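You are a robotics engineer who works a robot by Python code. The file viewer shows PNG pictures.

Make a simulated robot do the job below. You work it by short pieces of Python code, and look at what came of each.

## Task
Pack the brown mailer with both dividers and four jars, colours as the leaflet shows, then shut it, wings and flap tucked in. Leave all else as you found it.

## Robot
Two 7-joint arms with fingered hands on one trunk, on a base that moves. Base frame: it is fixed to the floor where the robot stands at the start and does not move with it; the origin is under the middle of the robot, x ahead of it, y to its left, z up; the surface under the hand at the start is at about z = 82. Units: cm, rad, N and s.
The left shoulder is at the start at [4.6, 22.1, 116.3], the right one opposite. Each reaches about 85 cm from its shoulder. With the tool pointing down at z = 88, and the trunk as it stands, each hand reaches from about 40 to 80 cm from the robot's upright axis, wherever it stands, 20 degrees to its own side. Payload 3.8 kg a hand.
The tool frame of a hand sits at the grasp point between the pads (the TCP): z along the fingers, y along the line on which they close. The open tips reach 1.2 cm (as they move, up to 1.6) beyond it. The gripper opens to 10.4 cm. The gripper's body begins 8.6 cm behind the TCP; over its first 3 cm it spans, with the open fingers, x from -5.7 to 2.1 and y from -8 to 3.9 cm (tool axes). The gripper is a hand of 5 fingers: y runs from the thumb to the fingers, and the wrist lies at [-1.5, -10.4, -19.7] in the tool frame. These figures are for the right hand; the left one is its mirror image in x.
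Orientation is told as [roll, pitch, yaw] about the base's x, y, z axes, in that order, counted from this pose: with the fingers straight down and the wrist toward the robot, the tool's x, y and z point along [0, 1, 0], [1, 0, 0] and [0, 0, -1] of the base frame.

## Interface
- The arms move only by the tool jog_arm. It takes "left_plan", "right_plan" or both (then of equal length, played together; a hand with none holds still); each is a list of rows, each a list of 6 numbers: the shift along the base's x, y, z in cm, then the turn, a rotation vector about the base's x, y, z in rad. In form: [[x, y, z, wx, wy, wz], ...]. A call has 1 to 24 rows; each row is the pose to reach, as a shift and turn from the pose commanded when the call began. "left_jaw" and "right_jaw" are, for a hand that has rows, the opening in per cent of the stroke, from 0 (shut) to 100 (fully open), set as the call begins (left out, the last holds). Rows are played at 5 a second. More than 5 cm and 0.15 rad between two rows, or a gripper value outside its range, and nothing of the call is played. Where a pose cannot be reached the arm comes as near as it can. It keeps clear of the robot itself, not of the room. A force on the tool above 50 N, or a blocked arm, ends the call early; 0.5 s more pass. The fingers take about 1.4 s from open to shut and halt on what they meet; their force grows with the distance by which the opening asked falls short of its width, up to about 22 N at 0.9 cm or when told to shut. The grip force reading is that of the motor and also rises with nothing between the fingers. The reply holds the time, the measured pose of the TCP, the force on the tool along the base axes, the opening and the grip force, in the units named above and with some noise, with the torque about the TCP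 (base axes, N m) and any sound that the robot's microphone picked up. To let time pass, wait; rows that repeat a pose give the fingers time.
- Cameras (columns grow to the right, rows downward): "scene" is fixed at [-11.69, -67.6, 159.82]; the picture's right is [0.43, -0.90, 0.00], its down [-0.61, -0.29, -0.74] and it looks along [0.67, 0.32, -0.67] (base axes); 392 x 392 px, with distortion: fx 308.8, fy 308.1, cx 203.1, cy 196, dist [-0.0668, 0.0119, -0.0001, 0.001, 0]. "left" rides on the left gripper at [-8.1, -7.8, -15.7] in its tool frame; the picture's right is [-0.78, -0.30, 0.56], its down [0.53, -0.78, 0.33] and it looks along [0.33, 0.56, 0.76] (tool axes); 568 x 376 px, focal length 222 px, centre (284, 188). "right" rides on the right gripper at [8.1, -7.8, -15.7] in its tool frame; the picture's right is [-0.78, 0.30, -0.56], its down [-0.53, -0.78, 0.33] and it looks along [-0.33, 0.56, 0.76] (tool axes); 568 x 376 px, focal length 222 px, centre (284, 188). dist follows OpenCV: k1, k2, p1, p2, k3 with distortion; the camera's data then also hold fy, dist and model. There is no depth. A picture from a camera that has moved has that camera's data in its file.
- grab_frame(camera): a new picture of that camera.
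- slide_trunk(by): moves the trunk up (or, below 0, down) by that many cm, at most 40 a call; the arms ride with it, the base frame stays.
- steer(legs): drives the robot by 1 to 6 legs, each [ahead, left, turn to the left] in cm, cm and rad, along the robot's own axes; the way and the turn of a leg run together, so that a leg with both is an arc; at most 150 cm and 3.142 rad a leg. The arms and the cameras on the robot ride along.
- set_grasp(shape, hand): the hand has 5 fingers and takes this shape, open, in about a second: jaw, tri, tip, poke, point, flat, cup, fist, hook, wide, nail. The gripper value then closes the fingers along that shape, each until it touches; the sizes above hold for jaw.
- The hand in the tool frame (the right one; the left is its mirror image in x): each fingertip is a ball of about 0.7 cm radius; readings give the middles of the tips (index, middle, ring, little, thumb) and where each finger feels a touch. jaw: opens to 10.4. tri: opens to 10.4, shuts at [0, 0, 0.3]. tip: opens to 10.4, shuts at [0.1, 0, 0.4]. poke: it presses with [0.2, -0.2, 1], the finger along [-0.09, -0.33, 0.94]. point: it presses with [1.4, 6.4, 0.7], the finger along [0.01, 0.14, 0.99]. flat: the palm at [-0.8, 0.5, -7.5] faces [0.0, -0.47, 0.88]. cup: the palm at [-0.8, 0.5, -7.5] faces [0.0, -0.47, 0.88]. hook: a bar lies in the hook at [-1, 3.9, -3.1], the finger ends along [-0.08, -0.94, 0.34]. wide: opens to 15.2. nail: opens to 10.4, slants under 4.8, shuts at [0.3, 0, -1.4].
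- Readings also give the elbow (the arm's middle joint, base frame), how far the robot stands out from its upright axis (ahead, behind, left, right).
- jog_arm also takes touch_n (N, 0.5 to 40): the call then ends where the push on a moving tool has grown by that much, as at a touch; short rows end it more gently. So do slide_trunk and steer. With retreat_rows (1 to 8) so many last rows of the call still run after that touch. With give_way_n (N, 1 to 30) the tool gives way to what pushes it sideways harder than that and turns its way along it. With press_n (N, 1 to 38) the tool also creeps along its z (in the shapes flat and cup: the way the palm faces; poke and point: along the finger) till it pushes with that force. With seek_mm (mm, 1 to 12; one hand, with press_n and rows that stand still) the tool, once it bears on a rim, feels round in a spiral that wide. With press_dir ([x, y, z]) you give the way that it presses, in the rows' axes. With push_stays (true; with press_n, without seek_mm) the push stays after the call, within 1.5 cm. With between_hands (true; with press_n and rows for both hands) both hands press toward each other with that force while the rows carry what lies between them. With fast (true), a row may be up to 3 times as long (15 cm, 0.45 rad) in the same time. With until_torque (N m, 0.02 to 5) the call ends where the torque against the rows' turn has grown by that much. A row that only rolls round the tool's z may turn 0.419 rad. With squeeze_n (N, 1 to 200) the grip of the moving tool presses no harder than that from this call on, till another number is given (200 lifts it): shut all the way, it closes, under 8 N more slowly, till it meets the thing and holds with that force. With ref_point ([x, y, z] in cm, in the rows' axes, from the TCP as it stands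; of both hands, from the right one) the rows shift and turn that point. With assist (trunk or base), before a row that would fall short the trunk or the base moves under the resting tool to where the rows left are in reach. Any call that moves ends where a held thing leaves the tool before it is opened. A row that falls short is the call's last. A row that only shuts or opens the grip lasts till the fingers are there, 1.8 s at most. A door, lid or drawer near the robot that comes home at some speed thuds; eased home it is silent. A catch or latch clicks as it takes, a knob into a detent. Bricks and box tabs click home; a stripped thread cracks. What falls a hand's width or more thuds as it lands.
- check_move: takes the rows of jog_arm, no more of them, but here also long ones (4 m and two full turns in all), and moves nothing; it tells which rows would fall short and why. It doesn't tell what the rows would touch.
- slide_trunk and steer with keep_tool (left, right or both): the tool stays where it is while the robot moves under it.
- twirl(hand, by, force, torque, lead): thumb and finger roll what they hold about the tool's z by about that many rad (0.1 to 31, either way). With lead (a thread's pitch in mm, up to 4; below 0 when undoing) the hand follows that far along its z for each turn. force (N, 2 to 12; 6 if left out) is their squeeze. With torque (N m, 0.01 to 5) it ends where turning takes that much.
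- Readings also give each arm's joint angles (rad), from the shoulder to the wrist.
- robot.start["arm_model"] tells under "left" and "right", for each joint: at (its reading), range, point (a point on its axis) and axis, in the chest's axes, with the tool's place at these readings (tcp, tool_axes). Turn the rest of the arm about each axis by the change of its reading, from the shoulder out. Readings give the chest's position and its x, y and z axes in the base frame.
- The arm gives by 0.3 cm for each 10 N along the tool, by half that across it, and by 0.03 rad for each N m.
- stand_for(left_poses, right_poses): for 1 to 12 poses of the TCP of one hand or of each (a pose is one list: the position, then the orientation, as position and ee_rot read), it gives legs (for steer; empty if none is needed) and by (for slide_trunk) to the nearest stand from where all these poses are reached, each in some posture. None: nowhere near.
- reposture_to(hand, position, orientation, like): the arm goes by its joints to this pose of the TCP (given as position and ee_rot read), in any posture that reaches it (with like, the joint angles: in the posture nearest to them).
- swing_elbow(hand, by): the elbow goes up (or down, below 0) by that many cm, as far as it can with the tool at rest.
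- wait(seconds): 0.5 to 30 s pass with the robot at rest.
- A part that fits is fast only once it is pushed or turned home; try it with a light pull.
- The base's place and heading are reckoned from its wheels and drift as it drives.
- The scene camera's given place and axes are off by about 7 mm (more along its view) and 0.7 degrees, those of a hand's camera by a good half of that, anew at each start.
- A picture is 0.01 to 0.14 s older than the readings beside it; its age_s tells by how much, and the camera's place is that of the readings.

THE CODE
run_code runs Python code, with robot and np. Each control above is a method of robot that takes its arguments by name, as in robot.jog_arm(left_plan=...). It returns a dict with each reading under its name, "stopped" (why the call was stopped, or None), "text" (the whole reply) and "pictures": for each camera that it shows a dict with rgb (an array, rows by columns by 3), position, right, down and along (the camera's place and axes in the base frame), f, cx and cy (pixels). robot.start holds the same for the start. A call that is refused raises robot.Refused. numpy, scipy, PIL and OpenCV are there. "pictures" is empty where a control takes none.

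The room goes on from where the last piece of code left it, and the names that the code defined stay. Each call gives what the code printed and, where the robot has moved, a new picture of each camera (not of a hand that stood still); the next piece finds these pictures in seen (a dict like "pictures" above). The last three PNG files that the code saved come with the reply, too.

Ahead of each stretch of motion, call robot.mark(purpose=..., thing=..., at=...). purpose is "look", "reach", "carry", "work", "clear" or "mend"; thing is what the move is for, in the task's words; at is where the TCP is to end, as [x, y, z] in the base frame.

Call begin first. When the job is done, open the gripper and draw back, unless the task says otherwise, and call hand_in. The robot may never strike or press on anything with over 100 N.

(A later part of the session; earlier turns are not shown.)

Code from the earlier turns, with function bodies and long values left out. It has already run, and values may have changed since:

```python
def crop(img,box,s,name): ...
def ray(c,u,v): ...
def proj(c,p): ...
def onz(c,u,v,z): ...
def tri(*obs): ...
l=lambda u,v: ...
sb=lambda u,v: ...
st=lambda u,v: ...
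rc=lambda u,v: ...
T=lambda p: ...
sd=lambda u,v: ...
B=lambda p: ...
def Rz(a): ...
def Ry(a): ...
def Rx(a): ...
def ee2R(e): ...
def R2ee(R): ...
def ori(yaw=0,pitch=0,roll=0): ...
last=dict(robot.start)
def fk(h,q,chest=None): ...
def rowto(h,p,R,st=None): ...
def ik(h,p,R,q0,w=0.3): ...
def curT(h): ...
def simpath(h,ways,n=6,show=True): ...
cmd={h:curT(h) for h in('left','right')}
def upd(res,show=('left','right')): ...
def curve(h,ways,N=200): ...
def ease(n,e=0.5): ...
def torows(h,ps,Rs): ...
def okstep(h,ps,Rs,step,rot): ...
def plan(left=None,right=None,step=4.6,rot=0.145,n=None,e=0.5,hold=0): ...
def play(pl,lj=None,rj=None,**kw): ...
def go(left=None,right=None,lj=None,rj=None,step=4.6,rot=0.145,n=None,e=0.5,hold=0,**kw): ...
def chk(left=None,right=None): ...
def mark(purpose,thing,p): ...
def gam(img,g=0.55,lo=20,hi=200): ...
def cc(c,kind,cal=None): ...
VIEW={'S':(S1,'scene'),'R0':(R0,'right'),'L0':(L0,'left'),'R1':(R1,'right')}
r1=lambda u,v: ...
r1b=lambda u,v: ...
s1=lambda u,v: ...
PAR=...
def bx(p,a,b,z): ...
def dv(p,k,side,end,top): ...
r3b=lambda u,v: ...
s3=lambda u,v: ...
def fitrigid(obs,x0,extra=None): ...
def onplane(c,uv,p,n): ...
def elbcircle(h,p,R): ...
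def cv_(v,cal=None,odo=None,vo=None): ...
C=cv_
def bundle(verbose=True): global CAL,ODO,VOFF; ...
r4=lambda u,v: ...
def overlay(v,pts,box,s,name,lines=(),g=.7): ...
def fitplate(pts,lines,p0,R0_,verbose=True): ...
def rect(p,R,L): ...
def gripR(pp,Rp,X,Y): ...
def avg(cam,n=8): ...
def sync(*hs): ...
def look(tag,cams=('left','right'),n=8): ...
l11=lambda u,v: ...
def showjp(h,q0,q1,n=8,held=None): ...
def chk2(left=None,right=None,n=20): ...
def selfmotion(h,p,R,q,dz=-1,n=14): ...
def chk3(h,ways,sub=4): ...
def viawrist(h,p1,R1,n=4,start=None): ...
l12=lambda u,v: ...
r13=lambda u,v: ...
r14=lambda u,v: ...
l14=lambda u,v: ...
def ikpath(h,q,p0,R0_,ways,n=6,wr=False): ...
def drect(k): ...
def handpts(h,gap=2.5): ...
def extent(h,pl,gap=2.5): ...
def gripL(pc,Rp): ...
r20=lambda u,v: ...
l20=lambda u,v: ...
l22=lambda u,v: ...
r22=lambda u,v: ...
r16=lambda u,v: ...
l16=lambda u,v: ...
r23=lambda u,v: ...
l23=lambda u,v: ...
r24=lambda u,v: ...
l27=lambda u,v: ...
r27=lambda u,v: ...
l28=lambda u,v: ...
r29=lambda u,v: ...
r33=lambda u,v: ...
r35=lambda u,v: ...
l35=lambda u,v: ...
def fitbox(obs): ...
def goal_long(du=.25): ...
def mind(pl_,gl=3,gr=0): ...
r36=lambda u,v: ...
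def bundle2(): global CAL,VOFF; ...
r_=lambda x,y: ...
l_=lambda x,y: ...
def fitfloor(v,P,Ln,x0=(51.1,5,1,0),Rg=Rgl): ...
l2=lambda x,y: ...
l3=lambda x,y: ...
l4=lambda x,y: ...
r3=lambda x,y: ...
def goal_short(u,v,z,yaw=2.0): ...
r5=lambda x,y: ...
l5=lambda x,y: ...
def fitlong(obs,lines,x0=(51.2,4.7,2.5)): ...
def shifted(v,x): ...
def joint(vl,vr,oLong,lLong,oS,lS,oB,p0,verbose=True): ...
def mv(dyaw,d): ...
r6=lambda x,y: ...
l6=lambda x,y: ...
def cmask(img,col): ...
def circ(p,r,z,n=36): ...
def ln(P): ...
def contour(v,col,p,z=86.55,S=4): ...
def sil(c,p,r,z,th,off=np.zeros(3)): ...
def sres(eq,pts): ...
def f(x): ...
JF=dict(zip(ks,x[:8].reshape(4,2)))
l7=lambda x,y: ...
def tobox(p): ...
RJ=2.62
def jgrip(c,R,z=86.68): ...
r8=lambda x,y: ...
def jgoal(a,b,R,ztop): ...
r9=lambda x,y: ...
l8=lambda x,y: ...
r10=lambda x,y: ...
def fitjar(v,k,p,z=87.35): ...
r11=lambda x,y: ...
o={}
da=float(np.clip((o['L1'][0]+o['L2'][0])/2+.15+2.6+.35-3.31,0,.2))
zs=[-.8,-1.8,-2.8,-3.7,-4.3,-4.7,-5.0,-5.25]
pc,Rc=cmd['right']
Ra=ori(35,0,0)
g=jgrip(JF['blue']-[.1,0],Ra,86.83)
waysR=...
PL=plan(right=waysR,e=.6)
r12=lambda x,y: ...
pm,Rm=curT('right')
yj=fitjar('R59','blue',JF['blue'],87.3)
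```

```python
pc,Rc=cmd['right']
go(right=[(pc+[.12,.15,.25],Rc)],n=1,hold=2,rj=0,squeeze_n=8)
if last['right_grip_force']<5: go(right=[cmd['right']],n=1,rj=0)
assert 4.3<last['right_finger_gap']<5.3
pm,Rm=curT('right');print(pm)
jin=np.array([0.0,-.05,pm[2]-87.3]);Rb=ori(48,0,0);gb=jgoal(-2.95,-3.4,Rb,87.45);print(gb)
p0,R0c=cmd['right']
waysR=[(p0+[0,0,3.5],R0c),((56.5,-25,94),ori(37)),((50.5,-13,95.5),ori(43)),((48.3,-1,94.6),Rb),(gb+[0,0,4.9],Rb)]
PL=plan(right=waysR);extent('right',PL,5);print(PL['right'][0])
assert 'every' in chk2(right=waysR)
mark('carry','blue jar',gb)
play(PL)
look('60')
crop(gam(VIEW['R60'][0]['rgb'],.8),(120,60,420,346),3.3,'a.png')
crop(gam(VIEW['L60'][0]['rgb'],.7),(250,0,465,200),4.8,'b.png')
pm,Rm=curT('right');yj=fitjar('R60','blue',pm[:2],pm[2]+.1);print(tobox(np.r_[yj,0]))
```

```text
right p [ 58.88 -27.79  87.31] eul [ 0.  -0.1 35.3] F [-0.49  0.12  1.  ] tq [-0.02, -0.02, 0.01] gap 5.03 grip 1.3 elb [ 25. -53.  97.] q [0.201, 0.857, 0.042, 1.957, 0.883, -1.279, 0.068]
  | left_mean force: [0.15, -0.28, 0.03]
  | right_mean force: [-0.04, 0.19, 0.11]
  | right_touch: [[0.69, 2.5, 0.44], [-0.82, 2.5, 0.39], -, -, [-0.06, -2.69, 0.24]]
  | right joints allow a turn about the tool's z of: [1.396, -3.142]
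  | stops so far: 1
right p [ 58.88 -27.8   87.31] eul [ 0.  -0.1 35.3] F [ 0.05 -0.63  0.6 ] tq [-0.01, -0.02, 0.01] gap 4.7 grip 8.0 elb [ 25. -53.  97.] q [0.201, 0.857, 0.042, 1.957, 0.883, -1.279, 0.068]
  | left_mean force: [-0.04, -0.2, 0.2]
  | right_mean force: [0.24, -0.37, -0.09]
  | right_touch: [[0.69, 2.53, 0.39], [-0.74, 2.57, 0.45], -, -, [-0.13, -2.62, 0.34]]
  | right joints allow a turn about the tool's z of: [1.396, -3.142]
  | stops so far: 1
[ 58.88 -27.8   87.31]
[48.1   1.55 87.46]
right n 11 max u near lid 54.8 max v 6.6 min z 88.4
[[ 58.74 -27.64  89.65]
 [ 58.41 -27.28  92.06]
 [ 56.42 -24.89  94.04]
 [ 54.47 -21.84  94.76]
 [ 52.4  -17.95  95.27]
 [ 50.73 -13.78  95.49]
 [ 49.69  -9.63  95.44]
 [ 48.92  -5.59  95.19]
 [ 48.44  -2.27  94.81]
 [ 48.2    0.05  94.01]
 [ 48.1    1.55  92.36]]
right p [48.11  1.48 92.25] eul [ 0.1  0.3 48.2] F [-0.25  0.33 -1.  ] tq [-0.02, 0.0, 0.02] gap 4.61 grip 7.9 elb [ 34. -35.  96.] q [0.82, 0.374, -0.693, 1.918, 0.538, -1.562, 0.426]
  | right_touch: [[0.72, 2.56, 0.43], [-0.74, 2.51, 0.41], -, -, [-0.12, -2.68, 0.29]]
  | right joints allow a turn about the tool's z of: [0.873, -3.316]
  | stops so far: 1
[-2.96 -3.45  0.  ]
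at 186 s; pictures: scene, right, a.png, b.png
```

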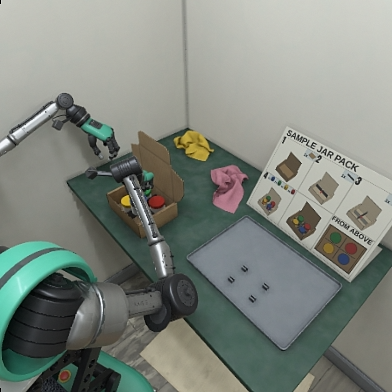

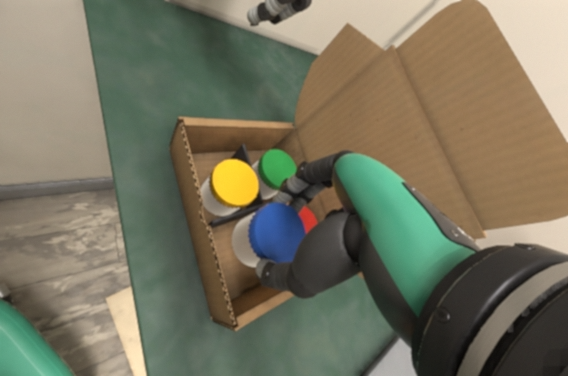

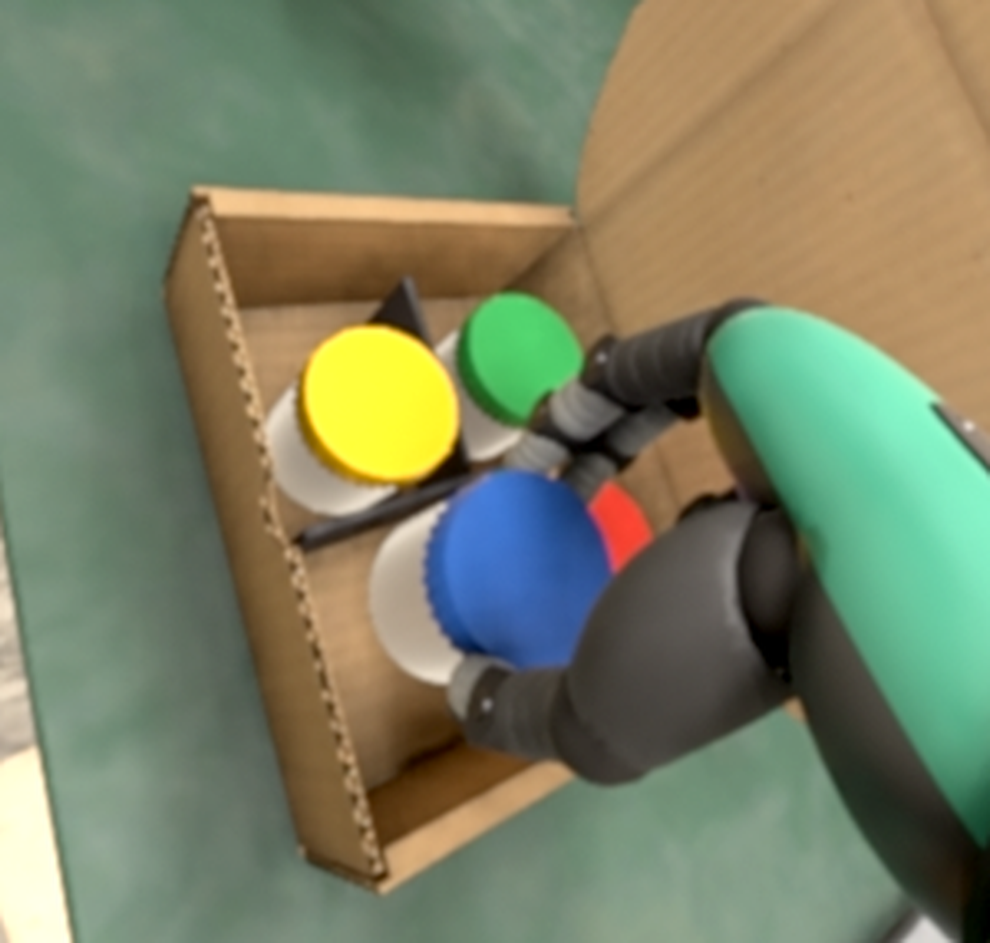

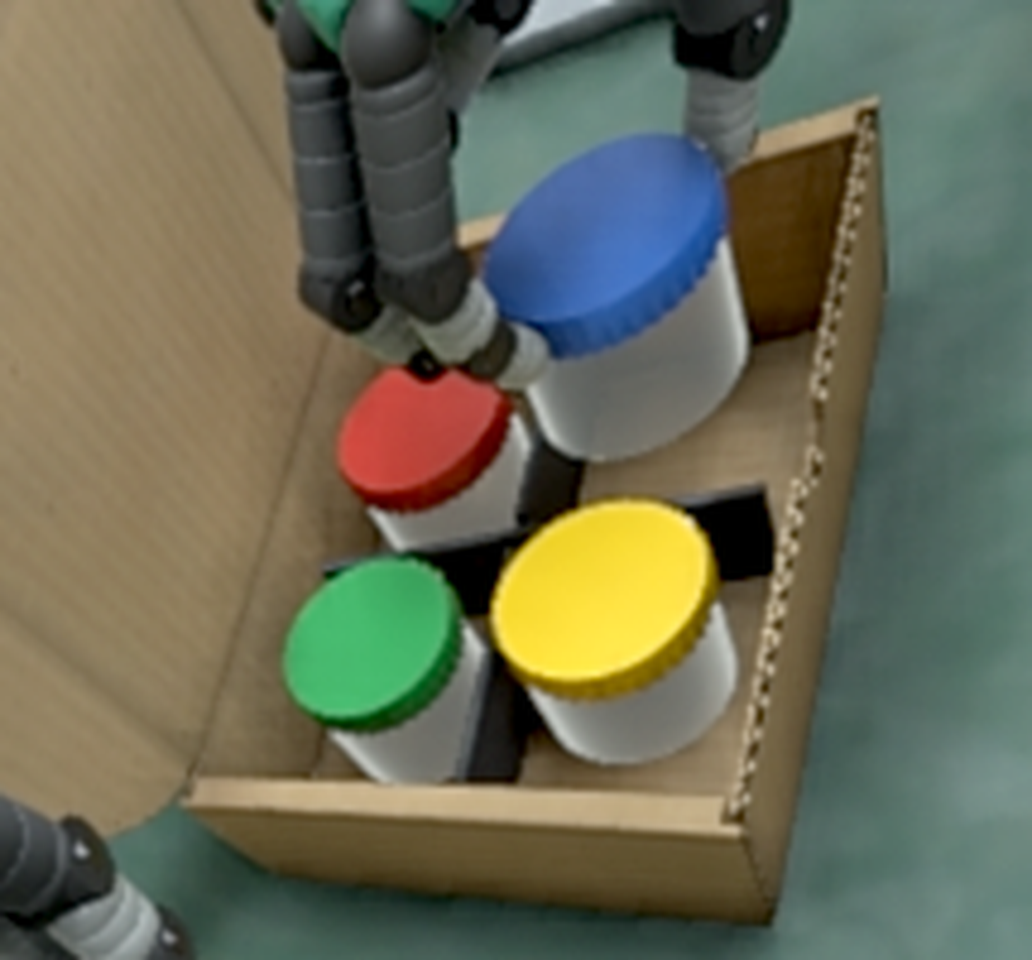

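```python
pc,Rc=cmd['right']
zs=[-.8,-1.8,-2.8,-3.7,-4.3,-4.7,-5.0,-5.25]
play({'right':(np.array([pc+[0,0,z] for z in zs]),[Rc]*len(zs))},touch_n=2)
look('61')
crop(gam(VIEW['R61'][0]['rgb'],.8),(120,60,420,346),3.3,'a.png')
crop(gam(VIEW['L61'][0]['rgb'],.7),(250,0,465,200),4.8,'b.png')
```

```text
right p [48.14  1.41 87.27] eul [ 0.1  0.3 48.2] F [0.08 0.58 0.6 ] tq [0.0, -0.03, 0.01] gap 4.61 grip 8.1 elb [ 32. -36.  94.] q [0.73, 0.394, -0.728, 1.887, 0.48, -1.442, 0.419]
  | right_touch: [[0.69, 2.5, 0.41], [-0.88, 2.49, 0.46], -, -, [-0.12, -2.72, 0.25]]
  | right joints allow a turn about the tool's z of: [1.396, -3.316]
  | stops so far: 1
  | stopped in row 8 (right hand): the force on the tool changed by as much as was asked; the commanded pose now lies on the row's line, as far along as the tool got
STOPPED stopped in row 8 (right hand): the force on the tool changed by as much as was asked; the commanded pose now lies on the row's line, as far along as the tool got
at 189 s; pictures: scene, right, a.png, b.png
```

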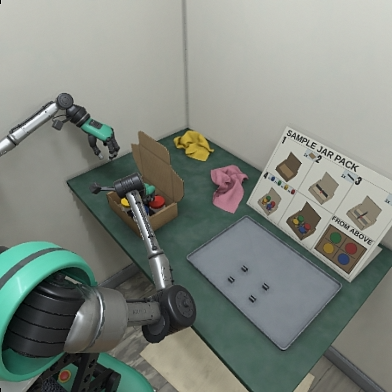

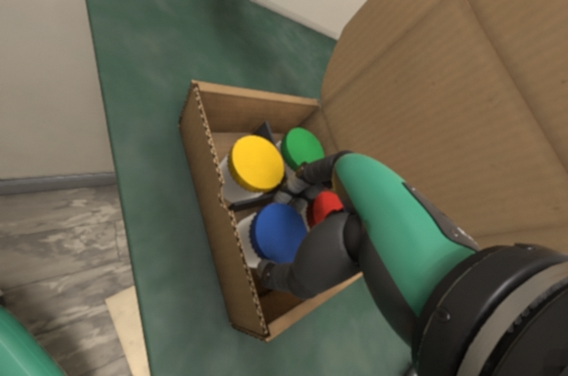

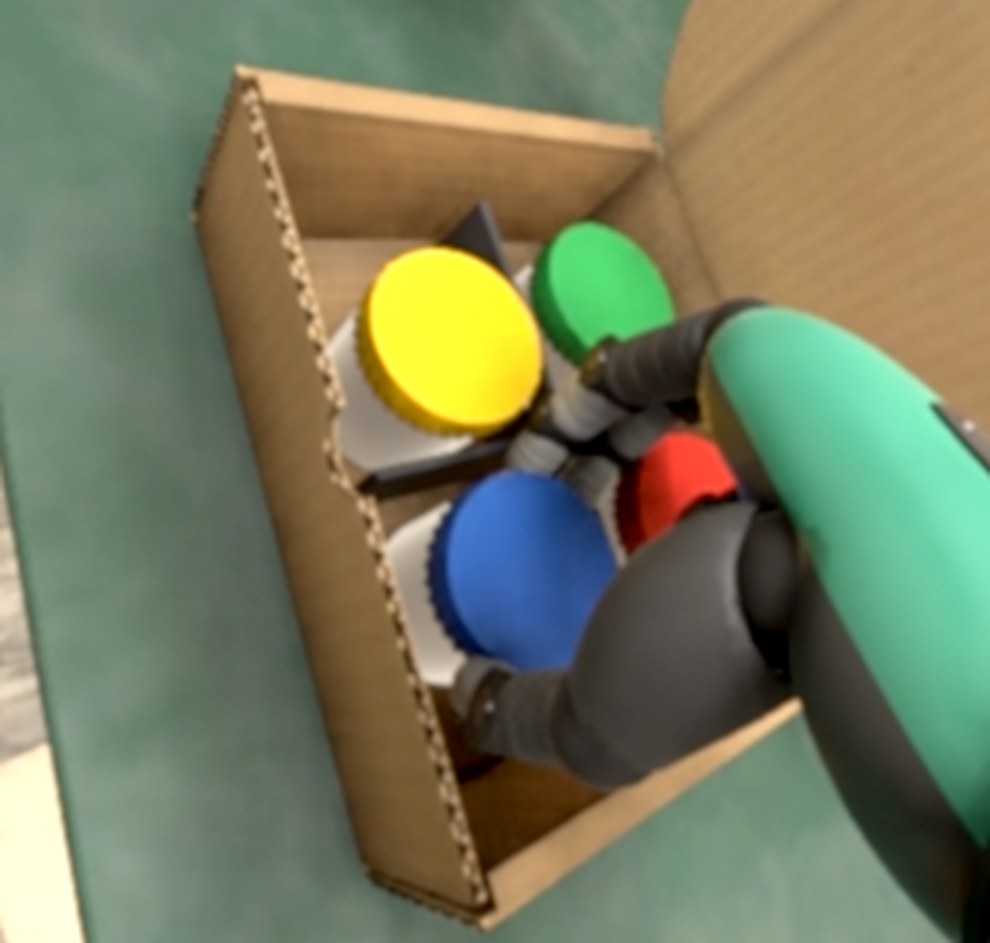

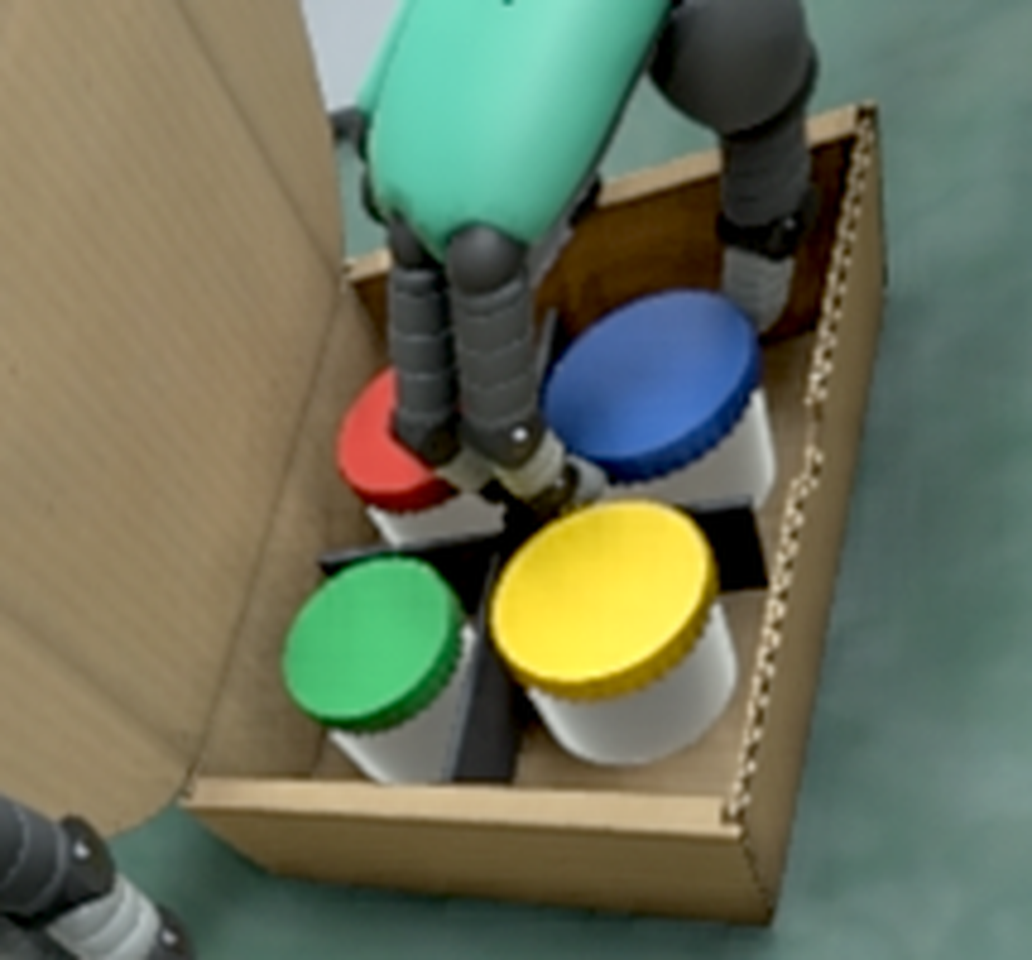

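```python
pc,Rc=cmd['right']
mark('clear','blue jar',pc+[0,0,5])
play({'right':(np.array([pc+[-.05,-.05,0.05],pc+[-.05,-.05,.2],pc+[0,0,1.2],pc+[0,0,3],pc+[-.3,-1,5.2]]),[Rc]*5)},rj=53)
look('62',n=12)
crop(gam(VIEW['R62'][0]['rgb'],.8),(0,0,568,376),2,'a.png')
crop(gam(VIEW['L62'][0]['rgb'],.7),(140,0,465,200),3.5,'b.png')
VIEW['S62']=(avg('scene',12),'scene');crop(VIEW['S62'][0]['rgb'],(95,120,205,245),8,'c.png')
```

```text
right p [47.66  0.51 92.24] eul [ 0.1  0.2 48.2] F [-0.7   0.36 -0.5 ] tq [0.02, 0.0, 0.0] gap 5.53 grip 0.1 elb [ 34. -36.  96.] q [0.794, 0.394, -0.679, 1.958, 0.539, -1.571, 0.428]
  | right joints allow a turn about the tool's z of: [0.873, -3.316]
  | stops so far: 1
at 192 s; pictures: scene, right, a.png, b.png, c.png
```

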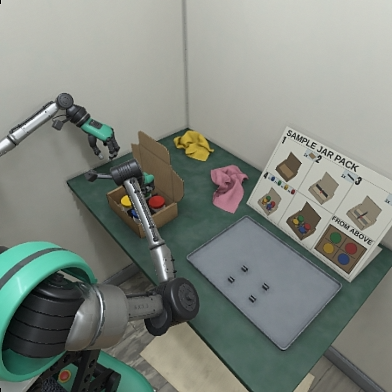

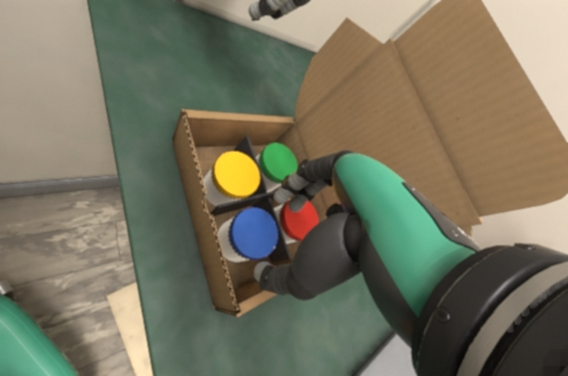

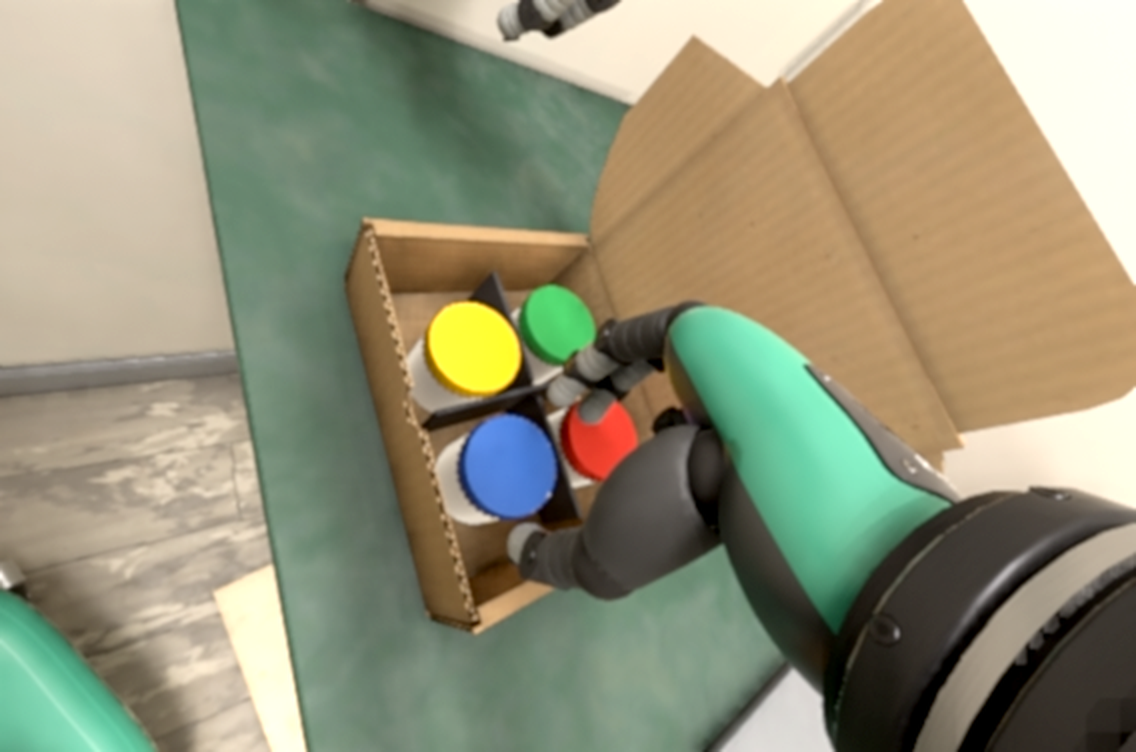

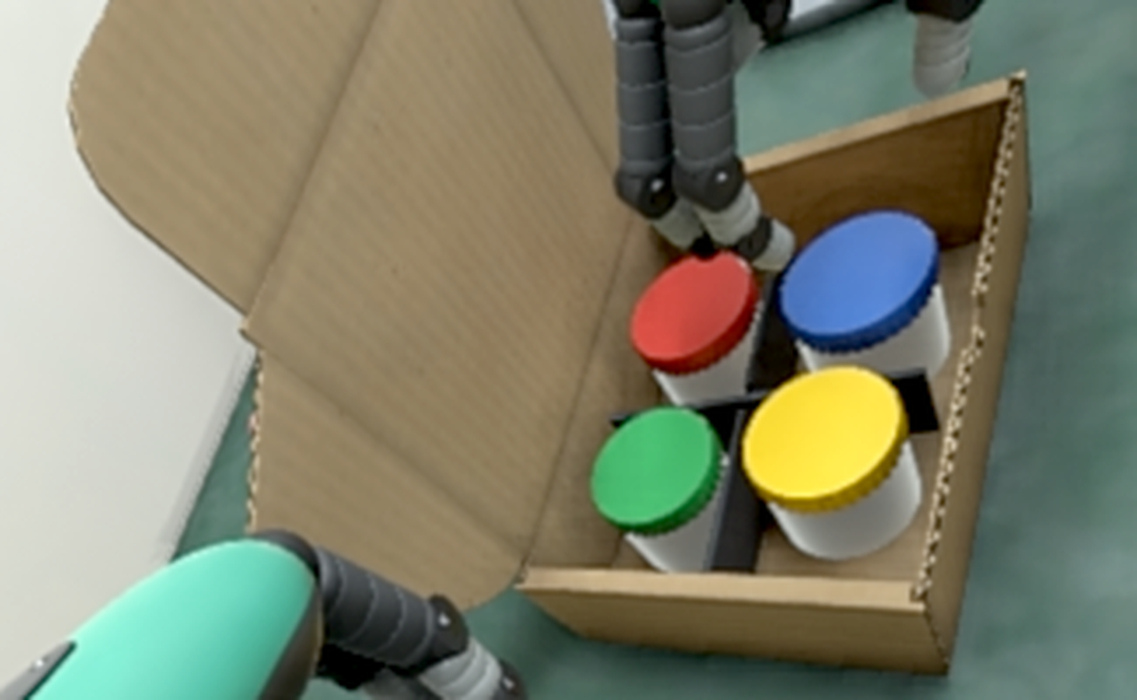

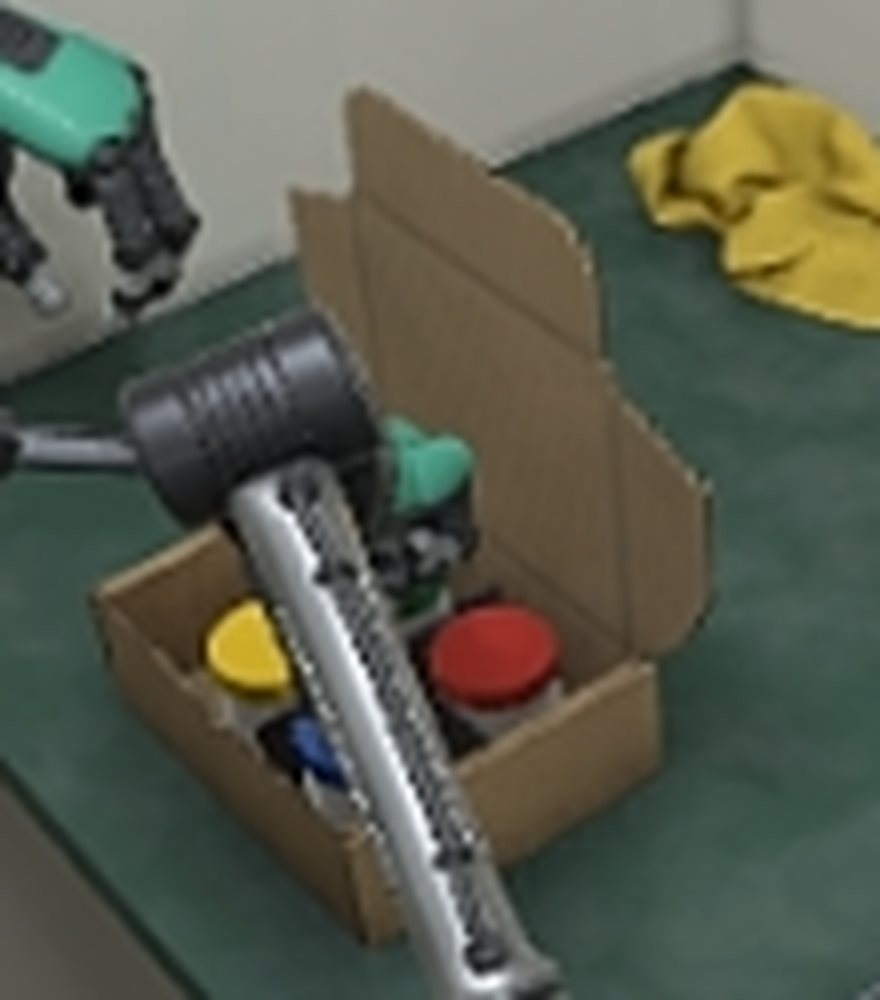

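```python
crop(gam(VIEW['R62'][0]['rgb'],.9),(280,0,420,140),7,'a.png')
crop(gam(VIEW['L39'][0]['rgb'],.8),(260,0,540,200),4,'b.png')
crop(gam(VIEW['L42'][0]['rgb'],.7),(240,70,340,150),10,'c.png')
print(tobox(tri((C('R62'),(389.5,40)),(C('L62'),(209.1,95.1)))[0]),tri((C('R62'),(389.5,40)),(C('L62'),(209.1,95.1)))[1])
```

```text
[  7.72   8.81 102.5 ] [0.06 0.06]
at 192 s; pictures: a.png, b.png, c.png
```

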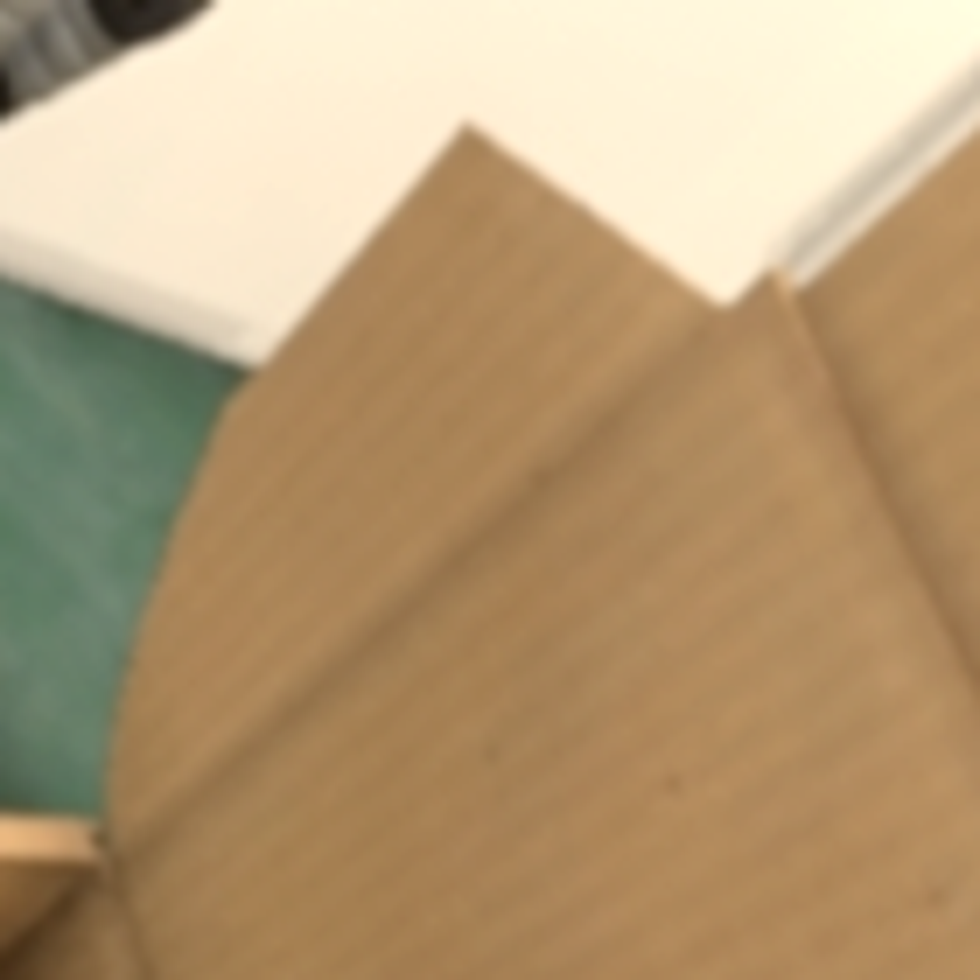

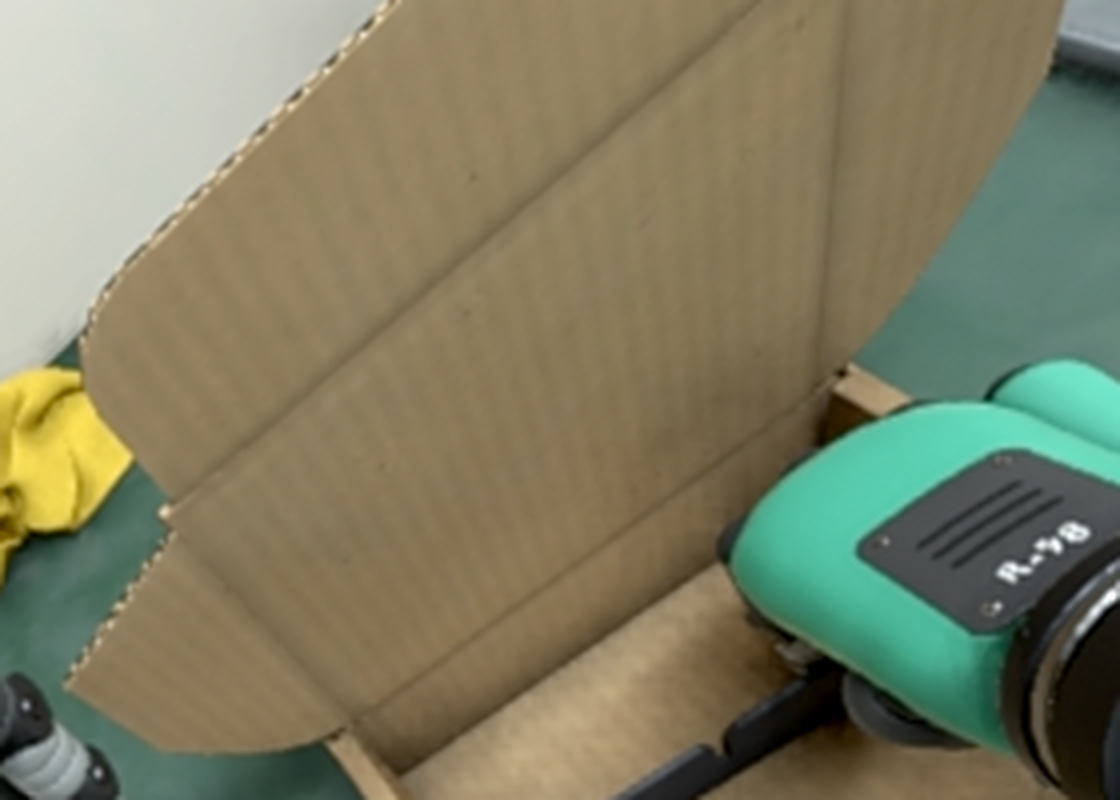

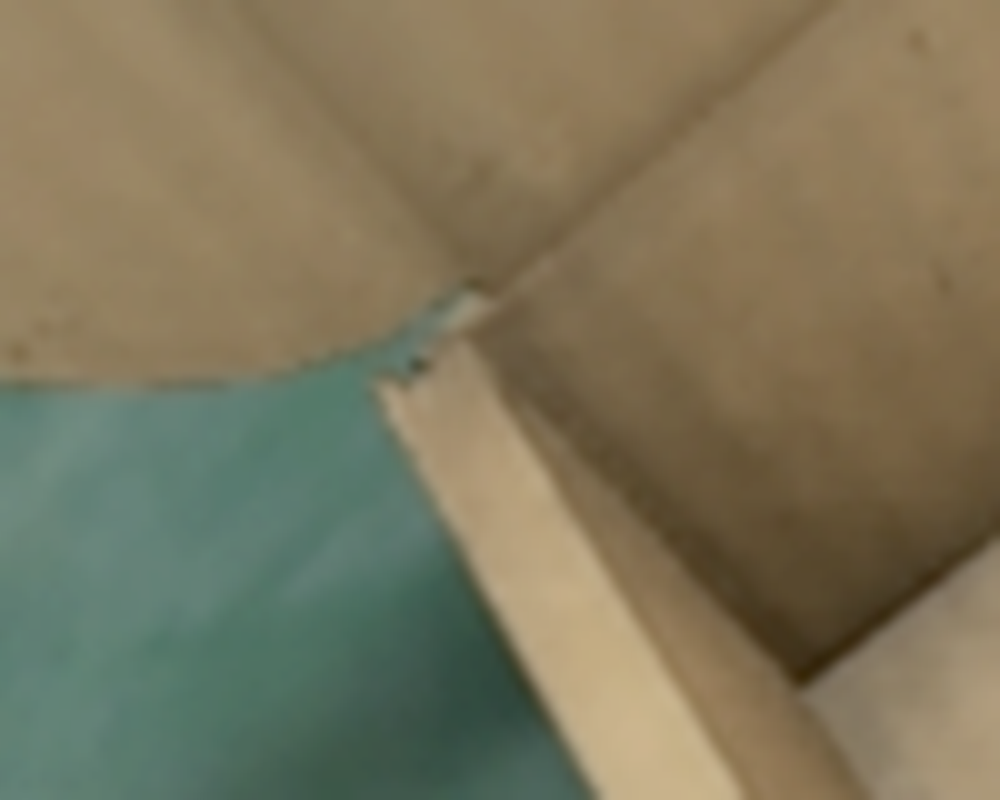

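```python
ra=lambda x,y:(280+x/7,y/7);lb=lambda x,y:(260+x/4,y/4);lc=lambda x,y:(240+x/10,70+y/10)
for nm,a,b in(('lid corner',ra(776,268),lb(166,522)),('wing top',ra(467,120),lb(68,692)),('wing knee',ra(226,405),lb(160,750)),('wing root top',ra(722,308),lb(176,535))):
    p,e=tri((C('R62'),a),(C('L39'),b));print(nm,tobox(p),e)
nA=Rz(PAR['ba'])@np.array([1,0,-0.02]);pA=bx(PAR,7.25,0,88.1)
def onl(v,uv): return tobox(onplane(C(v),uv,pA,nA))
print('R62')
for uv in[(776,268),(805,288),(722,308),(467,120),(226,405),(170,535),(130,665),(108,770),(105,820),(135,850),(430,565),(700,325),(930,560)]: print(uv,onl('R62',ra(*uv)))
print('L42')
for uv in[(0,388),(260,378),(400,335),(470,282),(490,290),(230,0),(835,0)]: print(uv,onl('L42',lc(*uv)))
print('L39')
for uv in[(403,0),(130,275),(95,330),(85,380),(175,505),(770,0),(845,0),(822,385),(1055,70),(920,275),(850,362),(350,722)]: print(uv,onl('L39',lb(*uv)))
print('R62 right');
for uv in[(481,223),(479,216),(568,145),(481,0),(568,192),(471,226)]: print(uv,onl('R62',uv))
```

```text
lid corner [  7.43   8.71 102.66] [0.01 0.01]
wing top [  7.42  14.13 100.05] [0.01 0.01]
wing knee [ 7.49 14.15 94.57] [0.06 0.06]
wing root top [  7.5    8.81 101.94] [0.05 0.05]
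R62
(776, 268) [  7.54   8.77 102.64]
(805, 288) [  7.54   8.26 102.82]
(722, 308) [  7.53   8.87 101.9 ]
(467, 120) [  7.49  14.18 100.03]
(226, 405) [ 7.38 14.14 94.59]
(170, 535) [ 7.34 13.17 92.53]
(130, 665) [ 7.3  11.83 90.61]
(108, 770) [ 7.27 10.49 89.19]
(105, 820) [ 7.26  9.71 88.66]
(135, 850) [ 7.27  8.74 89.11]
(430, 565) [ 7.42  8.99 96.82]
(700, 325) [  7.52   8.9  101.59]
(930, 560) [  7.54   4.19 102.72]
L42
(0, 388) [ 7.31 11.88 90.87]
(260, 378) [ 7.28 10.39 89.36]
(400, 335) [ 7.26  9.34 88.76]
(470, 282) [ 7.26  8.64 88.69]
(490, 290) [ 7.26  8.56 88.5 ]
(230, 0) [ 7.32  8.63 91.76]
(835, 0) [ 7.26  5.18 88.35]
L39
(403, 0) [  7.65  -0.47 108.29]
(130, 275) [  7.65   5.96 108.21]
(95, 330) [  7.65   7.14 107.88]
(85, 380) [  7.63   7.94 107.19]
(175, 505) [  7.54   8.28 102.78]
(770, 0) [  7.54  -7.2  102.53]
(845, 0) [  7.51  -8.83 101.13]
(822, 385) [ 7.26 -8.97 88.63]
(1055, 70) [  7.38 -14.52  94.5 ]
(920, 275) [  7.3  -11.76  90.47]
(850, 362) [ 7.26 -9.85 88.77]
(350, 722) [ 7.26  8.82 88.84]
R62 right
(481, 223) [  7.54  -8.84 102.55]
(479, 216) [  7.54  -8.29 102.64]
(568, 145) [  7.65  -5.13 108.3 ]
(481, 0) [  7.65   6.19 108.31]
(568, 192) [  7.63  -7.89 107.32]
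(471, 226) [  7.53  -8.94 101.87]
at 192 s; pictures: none, as the robot has not moved
```

```python
HA,HZ,LS,WB=7.40,88.25,14.45,8.75   # hinge (mid-thickness), lid length, wing crease
def lidp(phi,s,n,b):
    f=np.radians(phi);return bx(PAR,HA-s*np.cos(f)-n*np.sin(f),b,HZ+s*np.sin(f)-n*np.cos(f))
def flapp(phi,th,r,b=0,off=0):
    t_=np.radians(th);return lidp(phi,LS+r*np.cos(t_)+off*np.sin(t_),r*np.sin(t_)-off*np.cos(t_),b)
def wingp(phi,th,s,w,sg,off=0):
    t_=np.radians(th);return lidp(phi,s,w*np.sin(t_)-off*np.cos(t_),sg*(WB+w*np.cos(t_)+off*np.sin(t_)))
YB=PAR['ba']
def fpose(th,p,r=3.9,phi=91.1,b=0):
    R=ori(YB,p,0);return flapp(phi,th,r,b)-.35*R[:,2]+.1*R[:,1],R
fi=lambda d:{k_:float(v) for k_,v in d.items()}
q=np.array(last['left_joint angles']);p0,R0c=cmd['left']
pf,Rf=fpose(0,10)
seq=[('appr',[((50,17,105),ori(-28,3)),((55,7.5,111),ori(-5,8)),(pf-Rf[:,2]*3.6,Rf),(pf,Rf)])]+[(f'fold{th}',[fpose(th,p)]) for th,p in((30,38),(60,62),(90,80),(115,88))]
for nm,ways in seq:
    q,info=ikpath('left',q,p0,R0c,ways);p0,R0c=ways[-1];pts=fk('left',q)[2];print(nm,q,fi(info),'elb',T(pts[3]).round(),'wr',T(pts[5]).round(),p0)
qL1,pL1,RL1=q,p0,R0c
print()
for rho in(45,60,75,90):
  for psi in(20,45):
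    for h,sg in(('right',-1),('left',1)):
        R=ori(YB+sg*psi,0,-sg*rho)
        if h=='right': q,p0,R0c=np.array(last['right_joint angles']),*cmd['right']
        else: q,p0,R0c=qL1,pL1,RL1
        out=[]
        for ways in([(wingp(91,0,10,3.8,sg)-R[:,2]*4,R)],[(wingp(91,45,10,3.8,sg),R),(wingp(91,95,10,3.8,sg),R)],[(wingp(65,95,10,3.8,sg),R),(wingp(40,95,10,3.8,sg),R)]):
            q,info=ikpath(h,q,p0,R0c,ways);p0,R0c=ways[-1];out.append((q.round(1).tolist(),float(info['err']),float(info['mg']),float(info['j6']),info['ev'],info['ez']))
        print(rho,psi,h,out[0],out[2])
```

```text
appr [ 1.46  0.25 -0.99  1.44  0.76 -1.36  0.6 ] {'err': 0.0, 'tr': 3.9, 'ev': 29.0, 'ez': 108.0, 'j6': 1.36, 'mg': 0.56} elb [ 19.  22. 111.] wr [ 45.   6. 125.] [ 58.72   5.18 106.96]
fold30 [ 1.17  0.48 -1.01  1.9   0.23 -1.04  0.9 ] {'err': 0.0, 'tr': 2.1, 'ev': 26.0, 'ez': 104.0, 'j6': 1.04, 'mg': 0.62} elb [ 13.  26. 104.] wr [ 36.   6. 116.] [ 56.59   5.13 106.45]
fold60 [ 0.8   0.51 -0.95  1.98 -0.56 -0.71  1.26] {'err': 0.0, 'tr': 2.1, 'ev': 26.0, 'ez': 96.0, 'j6': 0.71, 'mg': 0.53} elb [ 7. 25. 96.] wr [ 33.   6. 105.] [ 55.01   5.09 104.96]
fold90 [ 0.62  0.45 -0.93  1.81 -1.49 -0.62  1.97] {'err': 0.0, 'tr': 2.4, 'ev': 24.0, 'ez': 93.0, 'j6': 0.57, 'mg': 0.55} elb [ 4. 22. 93.] wr [33.  6. 96.] [ 54.38   5.07 102.93]
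fold115 [ 0.67  0.43 -1.05  1.65 -1.79 -0.8   2.29] {'err': 0.0, 'tr': 1.1, 'ev': 22.0, 'ez': 93.0, 'j6': 0.65, 'mg': 0.71} elb [ 6. 22. 93.] wr [35.  6. 91.] [ 54.7    5.08 101.23]

45 20 right ([0.5, 0.3, -0.1, 2.2, 0.2, -1.5, 1.3], 0.0, 0.31, 1.49, -37, 91) ([0.2, 0.2, -0.4, 2.3, -0.2, -1.4, 1.5], 0.0, 0.23, 1.35, -35, 88)
45 20 left ([1.4, 0.7, -1.2, 1.3, 1.6, -0.8, 0.6], 0.02, 0.64, 0.45, 33, 94) ([1.2, 1.0, -1.3, 1.8, 1.2, -0.5, 1.1], 0.0, 0.7, 0.51, 34, 109)
45 45 right ([0.5, 0.2, -0.4, 2.2, -0.4, -1.8, 1.7], 0.0, 0.25, 1.56, -33, 91) ([0.3, 0.2, -0.7, 2.2, -0.6, -1.7, 1.9], 0.0, 0.26, 1.69, -30, 88)
45 45 left ([1.1, 0.7, -0.8, 1.7, 0.7, -1.0, 1.4], 0.01, 0.59, 0.7, 30, 93) ([0.8, 0.8, -0.8, 2.0, 0.4, -1.0, 1.7], 0.0, 0.49, 0.97, 30, 100)
60 20 right ([0.2, 0.2, 0.0, 2.3, 0.2, -1.2, 1.3], 0.0, 0.26, 1.18, -37, 88) ([-0.1, 0.1, -0.3, 2.3, -0.2, -0.9, 1.4], 0.0, 0.21, 0.93, -33, 87)
60 20 left ([1.2, 0.7, -0.9, 1.3, 1.8, -0.7, 0.4], 0.05, 0.68, 0.25, 33, 94) ([0.9, 1.0, -1.1, 1.7, 1.6, -0.4, 0.7], 0.0, 0.77, 0.38, 33, 104)
60 45 right ([0.2, 0.1, -0.3, 2.3, -0.5, -1.4, 1.7], 0.0, 0.21, 1.35, -33, 88) ([0.0, 0.1, -0.6, 2.2, -0.9, -1.3, 2.0], 0.0, 0.31, 1.27, -30, 87)
60 45 left ([1.1, 0.9, -1.0, 1.7, 0.8, -0.6, 1.7], 0.01, 0.62, 0.6, 32, 93) ([0.7, 0.9, -0.9, 2.0, 0.3, -0.6, 2.1], 0.0, 0.5, 0.61, 32, 101)
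75 20 right ([0.1, 0.0, 0.1, 2.2, 0.4, -0.8, 1.1], 0.0, 0.29, 0.85, -35, 87) ([-0.2, -0.2, -0.2, 2.2, 0.1, -0.5, 1.1], 0.0, 0.22, 0.53, -30, 87)
75 20 left ([1.4, 0.8, -1.4, 1.2, -0.3, 0.6, 3.0], 0.01, 0.02, 0.09, 32, 94) ([1.0, 1.0, -1.3, 1.6, -0.2, 0.3, 2.7], 0.0, 0.03, 0.26, 33, 105)
75 45 right ([-0.0, -0.2, -0.2, 2.3, -0.6, -0.8, 1.7], 0.0, 0.17, 0.8, -28, 87) ([-0.3, -0.4, -0.4, 2.1, -1.2, -0.5, 2.1], 0.0, 0.02, 0.55, -24, 89)
75 45 left ([1.1, 0.9, -1.2, 1.7, 0.2, -0.2, 2.4], 0.01, 0.56, 0.23, 33, 93) ([0.6, 0.9, -0.9, 1.9, -0.3, -0.4, 2.7], 0.0, 0.35, 0.35, 32, 100)
90 20 right ([-0.0, -0.0, 0.1, 2.1, 0.7, -0.5, 0.9], 0.0, 0.36, 0.52, -34, 87) ([-0.3, -0.1, -0.1, 2.1, 0.6, -0.2, 0.8], 0.0, 0.14, 0.2, -28, 88)
90 20 left ([1.0, 0.6, -0.9, 1.0, -0.5, 0.7, 3.0], 0.03, 0.02, 0.13, 28, 94) ([0.6, 0.8, -0.8, 1.5, -0.4, 0.5, 2.8], 0.0, 0.03, 0.44, 29, 97)
90 45 right ([-0.2, -0.4, -0.1, 2.2, -0.6, -0.3, 1.8], 0.02, 0.02, 0.32, -26, 87) ([-0.3, -0.2, -0.4, 2.0, -1.7, -0.5, 2.9], 0.0, 0.02, 0.37, -25, 89)
90 45 left ([0.7, 0.8, -0.8, 1.6, -0.5, -0.0, 3.0], 0.0, 0.02, 0.03, 29, 94) ([0.3, 0.6, -0.5, 1.8, -0.8, -0.1, 2.9], 0.0, 0.04, 0.06, 28, 92)
at 192 s; pictures: none, as the robot has not moved
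```

```python
def lidpts(phi=91.1,thL=0,thR=0,thF=0):
    P=[lidp(phi,s,0,b) for s in np.arange(0,14.6,.7) for b in np.linspace(-8.75,8.75,26)]
    wout=lambda s:np.interp(s,[.4,.9,2.3,4.2,6.3,11.75,13.6],[.9,1.7,3.1,4.4,5.4,5.4,0])
    W={sg:[wingp(phi,th,s,w,sg) for s in np.r_[np.arange(.4,13.6,.5),11.75] for w in np.linspace(0,wout(s),10)] for sg,th in((1,thL),(-1,thR))}
    F=[flapp(phi,thF,r,b) for r in np.linspace(0,5.6,12) for b in np.linspace(-8.28,8.28,28)]
    return dict(lid=np.array(P),wl=np.array(W[1]),wr=np.array(W[-1]),flap=np.array(F))
def hp2(h,gap):
    g=gap/2+.75;m=1 if h=='right' else -1;P=[];N=[]
    def seg(nm,a,b,n):
        for t_ in np.linspace(0,1,n): P.append(np.array(a)*(1-t_)+np.array(b)*t_);N.append(nm)
    dy=.7+.9*max(0,1-gap/10.4);py=2.9+.42*g
    for x,x2 in((.85,1.4),(-.9,-.8)):
        seg('tip',(x,g,.4,.72),(x,g,.4,.72),1);seg('fing',(x,g+dy*.5,-.15,.72),(x,g+dy,-.7,.75),2);seg('fing',(x,g+dy,-.7,.75),(x,py,-3.4,.85),4);seg('fing',(x,py,-3.4,.85),(x2,2.6,-8,1),5)
    seg('ttip',(0,-g,.3,.8),(0,-g,.3,.8),1);seg('thumb',(0,-g-.3,-.6,.85),(0,-3.1-.3*g,-5,1.1),6);seg('thumb',(0,-3.1-.3*g,-5,1.3),(0,-4.6,-9,2),3)
    seg('ring',(-2.7,2.5,-7.8,.9),(-2.7,1.6,-4,.8),3);seg('ring',(-2.7,1.6,-4,.8),(-2.5,-.7,-5.6,.75),3);seg('ring',(-4.6,1.7,-8.3,.9),(-4,.9,-5,.75),3);seg('ring',(-4,.9,-5,.75),(-3.6,-.8,-6.3,.7),2)
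    for p in[(-4.6,2,-9,1.2),(-1.5,-2.5,-12,3.8),(-1.5,-7,-15.3,4.2),(-1.5,-10.4,-19.7,4.8)]: P.append(np.array(p));N.append('body')
    seg('cam',(8.7,-8.8,-17.1,2.4),(2,-9,-17,1.2),3)
    P=np.array(P,float);P[:,0]*=m;return P[:,:3],P[:,3],np.array(N)
def clear(h,p,R,gap,LP,skip=()):
    P,rr,N=hp2(h,gap);W=p+P@R.T;k=~np.isin(N,skip);best=(99,)
    for nm,Q in LP.items():
        d=(np.linalg.norm(W[k][:,None]-Q[None],axis=2).min(1)-rr[k]-.15);i=d.argmin()
        if d[i]<best[0]: best=(round(float(d[i]),1),str(N[k][i]),nm)
    return best
pf,Rf=fpose(0,10)
waysL=[((50,17,105),ori(-28,3)),((54.5,8,111),ori(-5,8)),(pf-Rf[:,2]*3.8,Rf),(pf,Rf)]
waysR=[((48.5,-8,95.5),ori(40,4,7)),((52,-18,98),ori(25,10,20))]
PL=plan(left=waysL,right=waysR,e=.6);LP=lidpts()
print(mind(PL,3,5),chk2(left=waysL,right=waysR))
for i in range(len(PL['left'][0])): print(PL['left'][0][i],clear('left',PL['left'][0][i],PL['left'][1][i],3,LP),clear('right',PL['right'][0][i],PL['right'][1][i],3,LP))
print(ikpath('right',np.array(last['right_joint angles']),*cmd['right'],waysR))
FP=[fpose(th,p) for th,p in((0,10),(30,38),(60,62),(90,80),(115,88))]
print(mind({'left':([a for a,b in FP],[b for a,b in FP]),'right':([np.array(waysR[-1][0])]*5,[waysR[-1][1]]*5)},0,3))
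for (th,p),(a,b) in zip(((0,10),(30,38),(60,62),(90,80),(115,88)),FP): print(th,clear('left',a,b,.3,lidpts(thF=th),('tip','ttip')))
```

```text
[15.  15.8 16.5 17.1 17.5 16.7 15.7 15.  15.2 15.1] every row is in reach
[50.   23.01 97.61] (4.2, 'fing', 'wl') (4.8, 'body', 'lid')
[50.   21.44 99.91] (4.1, 'fing', 'wl') (4.8, 'body', 'wr')
[ 50.    19.33 102.6 ] (4.7, 'fing', 'wl') (5.0, 'body', 'wr')
[ 50.01  16.74 105.23] (4.4, 'fing', 'flap') (5.5, 'body', 'wr')
[ 50.86  13.65 108.  ] (3.2, 'fing', 'flap') (5.6, 'fing', 'wr')
[ 52.71  10.42 110.28] (2.9, 'fing', 'flap') (5.2, 'fing', 'wr')
[ 54.85   7.61 111.  ] (2.1, 'tip', 'flap') (5.6, 'fing', 'wr')
[ 57.8    5.25 110.77] (1.9, 'tip', 'flap') (6.0, 'fing', 'wr')
[ 58.55   5.16 109.27] (1.4, 'ttip', 'flap') (6.7, 'fing', 'wr')
[ 58.72   5.18 106.96] (1.2, 'ttip', 'flap') (7.3, 'fing', 'wr')
(array([ 0.22,  0.67,  0.13,  2.3 ,  0.86, -1.4 ,  0.5 ]), {'err': np.float64(0.0), 'tr': np.float64(2.6), 'ev': -37, 'ez': 94, 'j6': np.float64(1.4), 'mg': np.float64(0.22)})
[15.1 12.2 15.2 16.8 16.5]
0 (0.3, 'thumb', 'flap')
30 (0.3, 'thumb', 'flap')
60 (0.2, 'thumb', 'flap')
90 (-0.0, 'thumb', 'flap')
115 (-0.3, 'thumb', 'flap')
at 192 s; pictures: scene
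```

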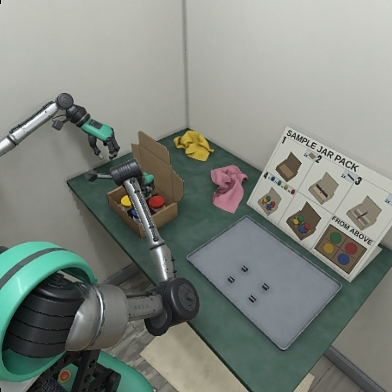

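```python
PL=plan(left=waysL,right=waysR,e=.7,n=13)
mark('reach','flap',pf)
play(PL,lj=29,rj=32)
look('63')
crop(gam(VIEW['R63'][0]['rgb'],.9),(0,0,568,376),2,'a.png')
LP=lidpts()
def outline(phi=91.1,thL=0,thR=0,thF=0):
    S=[(.4,0),(.4,.9),(.9,1.7),(2.3,3.1),(4.2,4.4),(6.3,5.4),(11.75,5.4),(13.6,0)];L_=[]
    for sg,th in((1,thL),(-1,thR)): L_+=ln([wingp(phi,th,s,w,sg) for s,w in S])
    L_+=ln([lidp(phi,s,0,b) for s,b in((0,8.75),(LS,8.75),(LS,-8.75),(0,-8.75))])
    L_+=ln([flapp(phi,thF,r,b) for r,b in((0,8.28),(3.4,8.28),(4.5,7.95),(5.2,7.15),(5.6,6),(5.6,-6),(5.2,-7.15),(4.5,-7.95),(3.4,-8.28),(0,-8.28))])
    return L_
overlay('L63',[],(0,0,568,376),2,'b.png',outline(),.7)
```

```text
left p [ 58.71   5.25 106.92] eul [  0.3 -10.1   1.6] F [-0.03 -0.45  0.5 ] tq [0.0, 0.0, 0.01] gap 2.79 grip 0.1 elb [ 19.  22. 111.] q [1.463, 0.25, -1.002, 1.442, 0.757, -1.358, 0.606]
right p [ 51.81 -18.02  97.75] eul [ 19.8 -10.4  24.8] F [0.81 0.13 0.  ] tq [-0.01, 0.01, -0.01] gap 3.24 grip 0.0 elb [ 24. -50.  95.] q [0.211, 0.703, 0.124, 2.306, 0.864, -1.37, 0.527]
  | left joints allow a turn about the tool's z of: [1.396, -1.571]
  | right joints allow a turn about the tool's z of: [2.094, -3.665]
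  | stops so far: 1
at 195 s; pictures: scene, right, left, a.png, b.png
```

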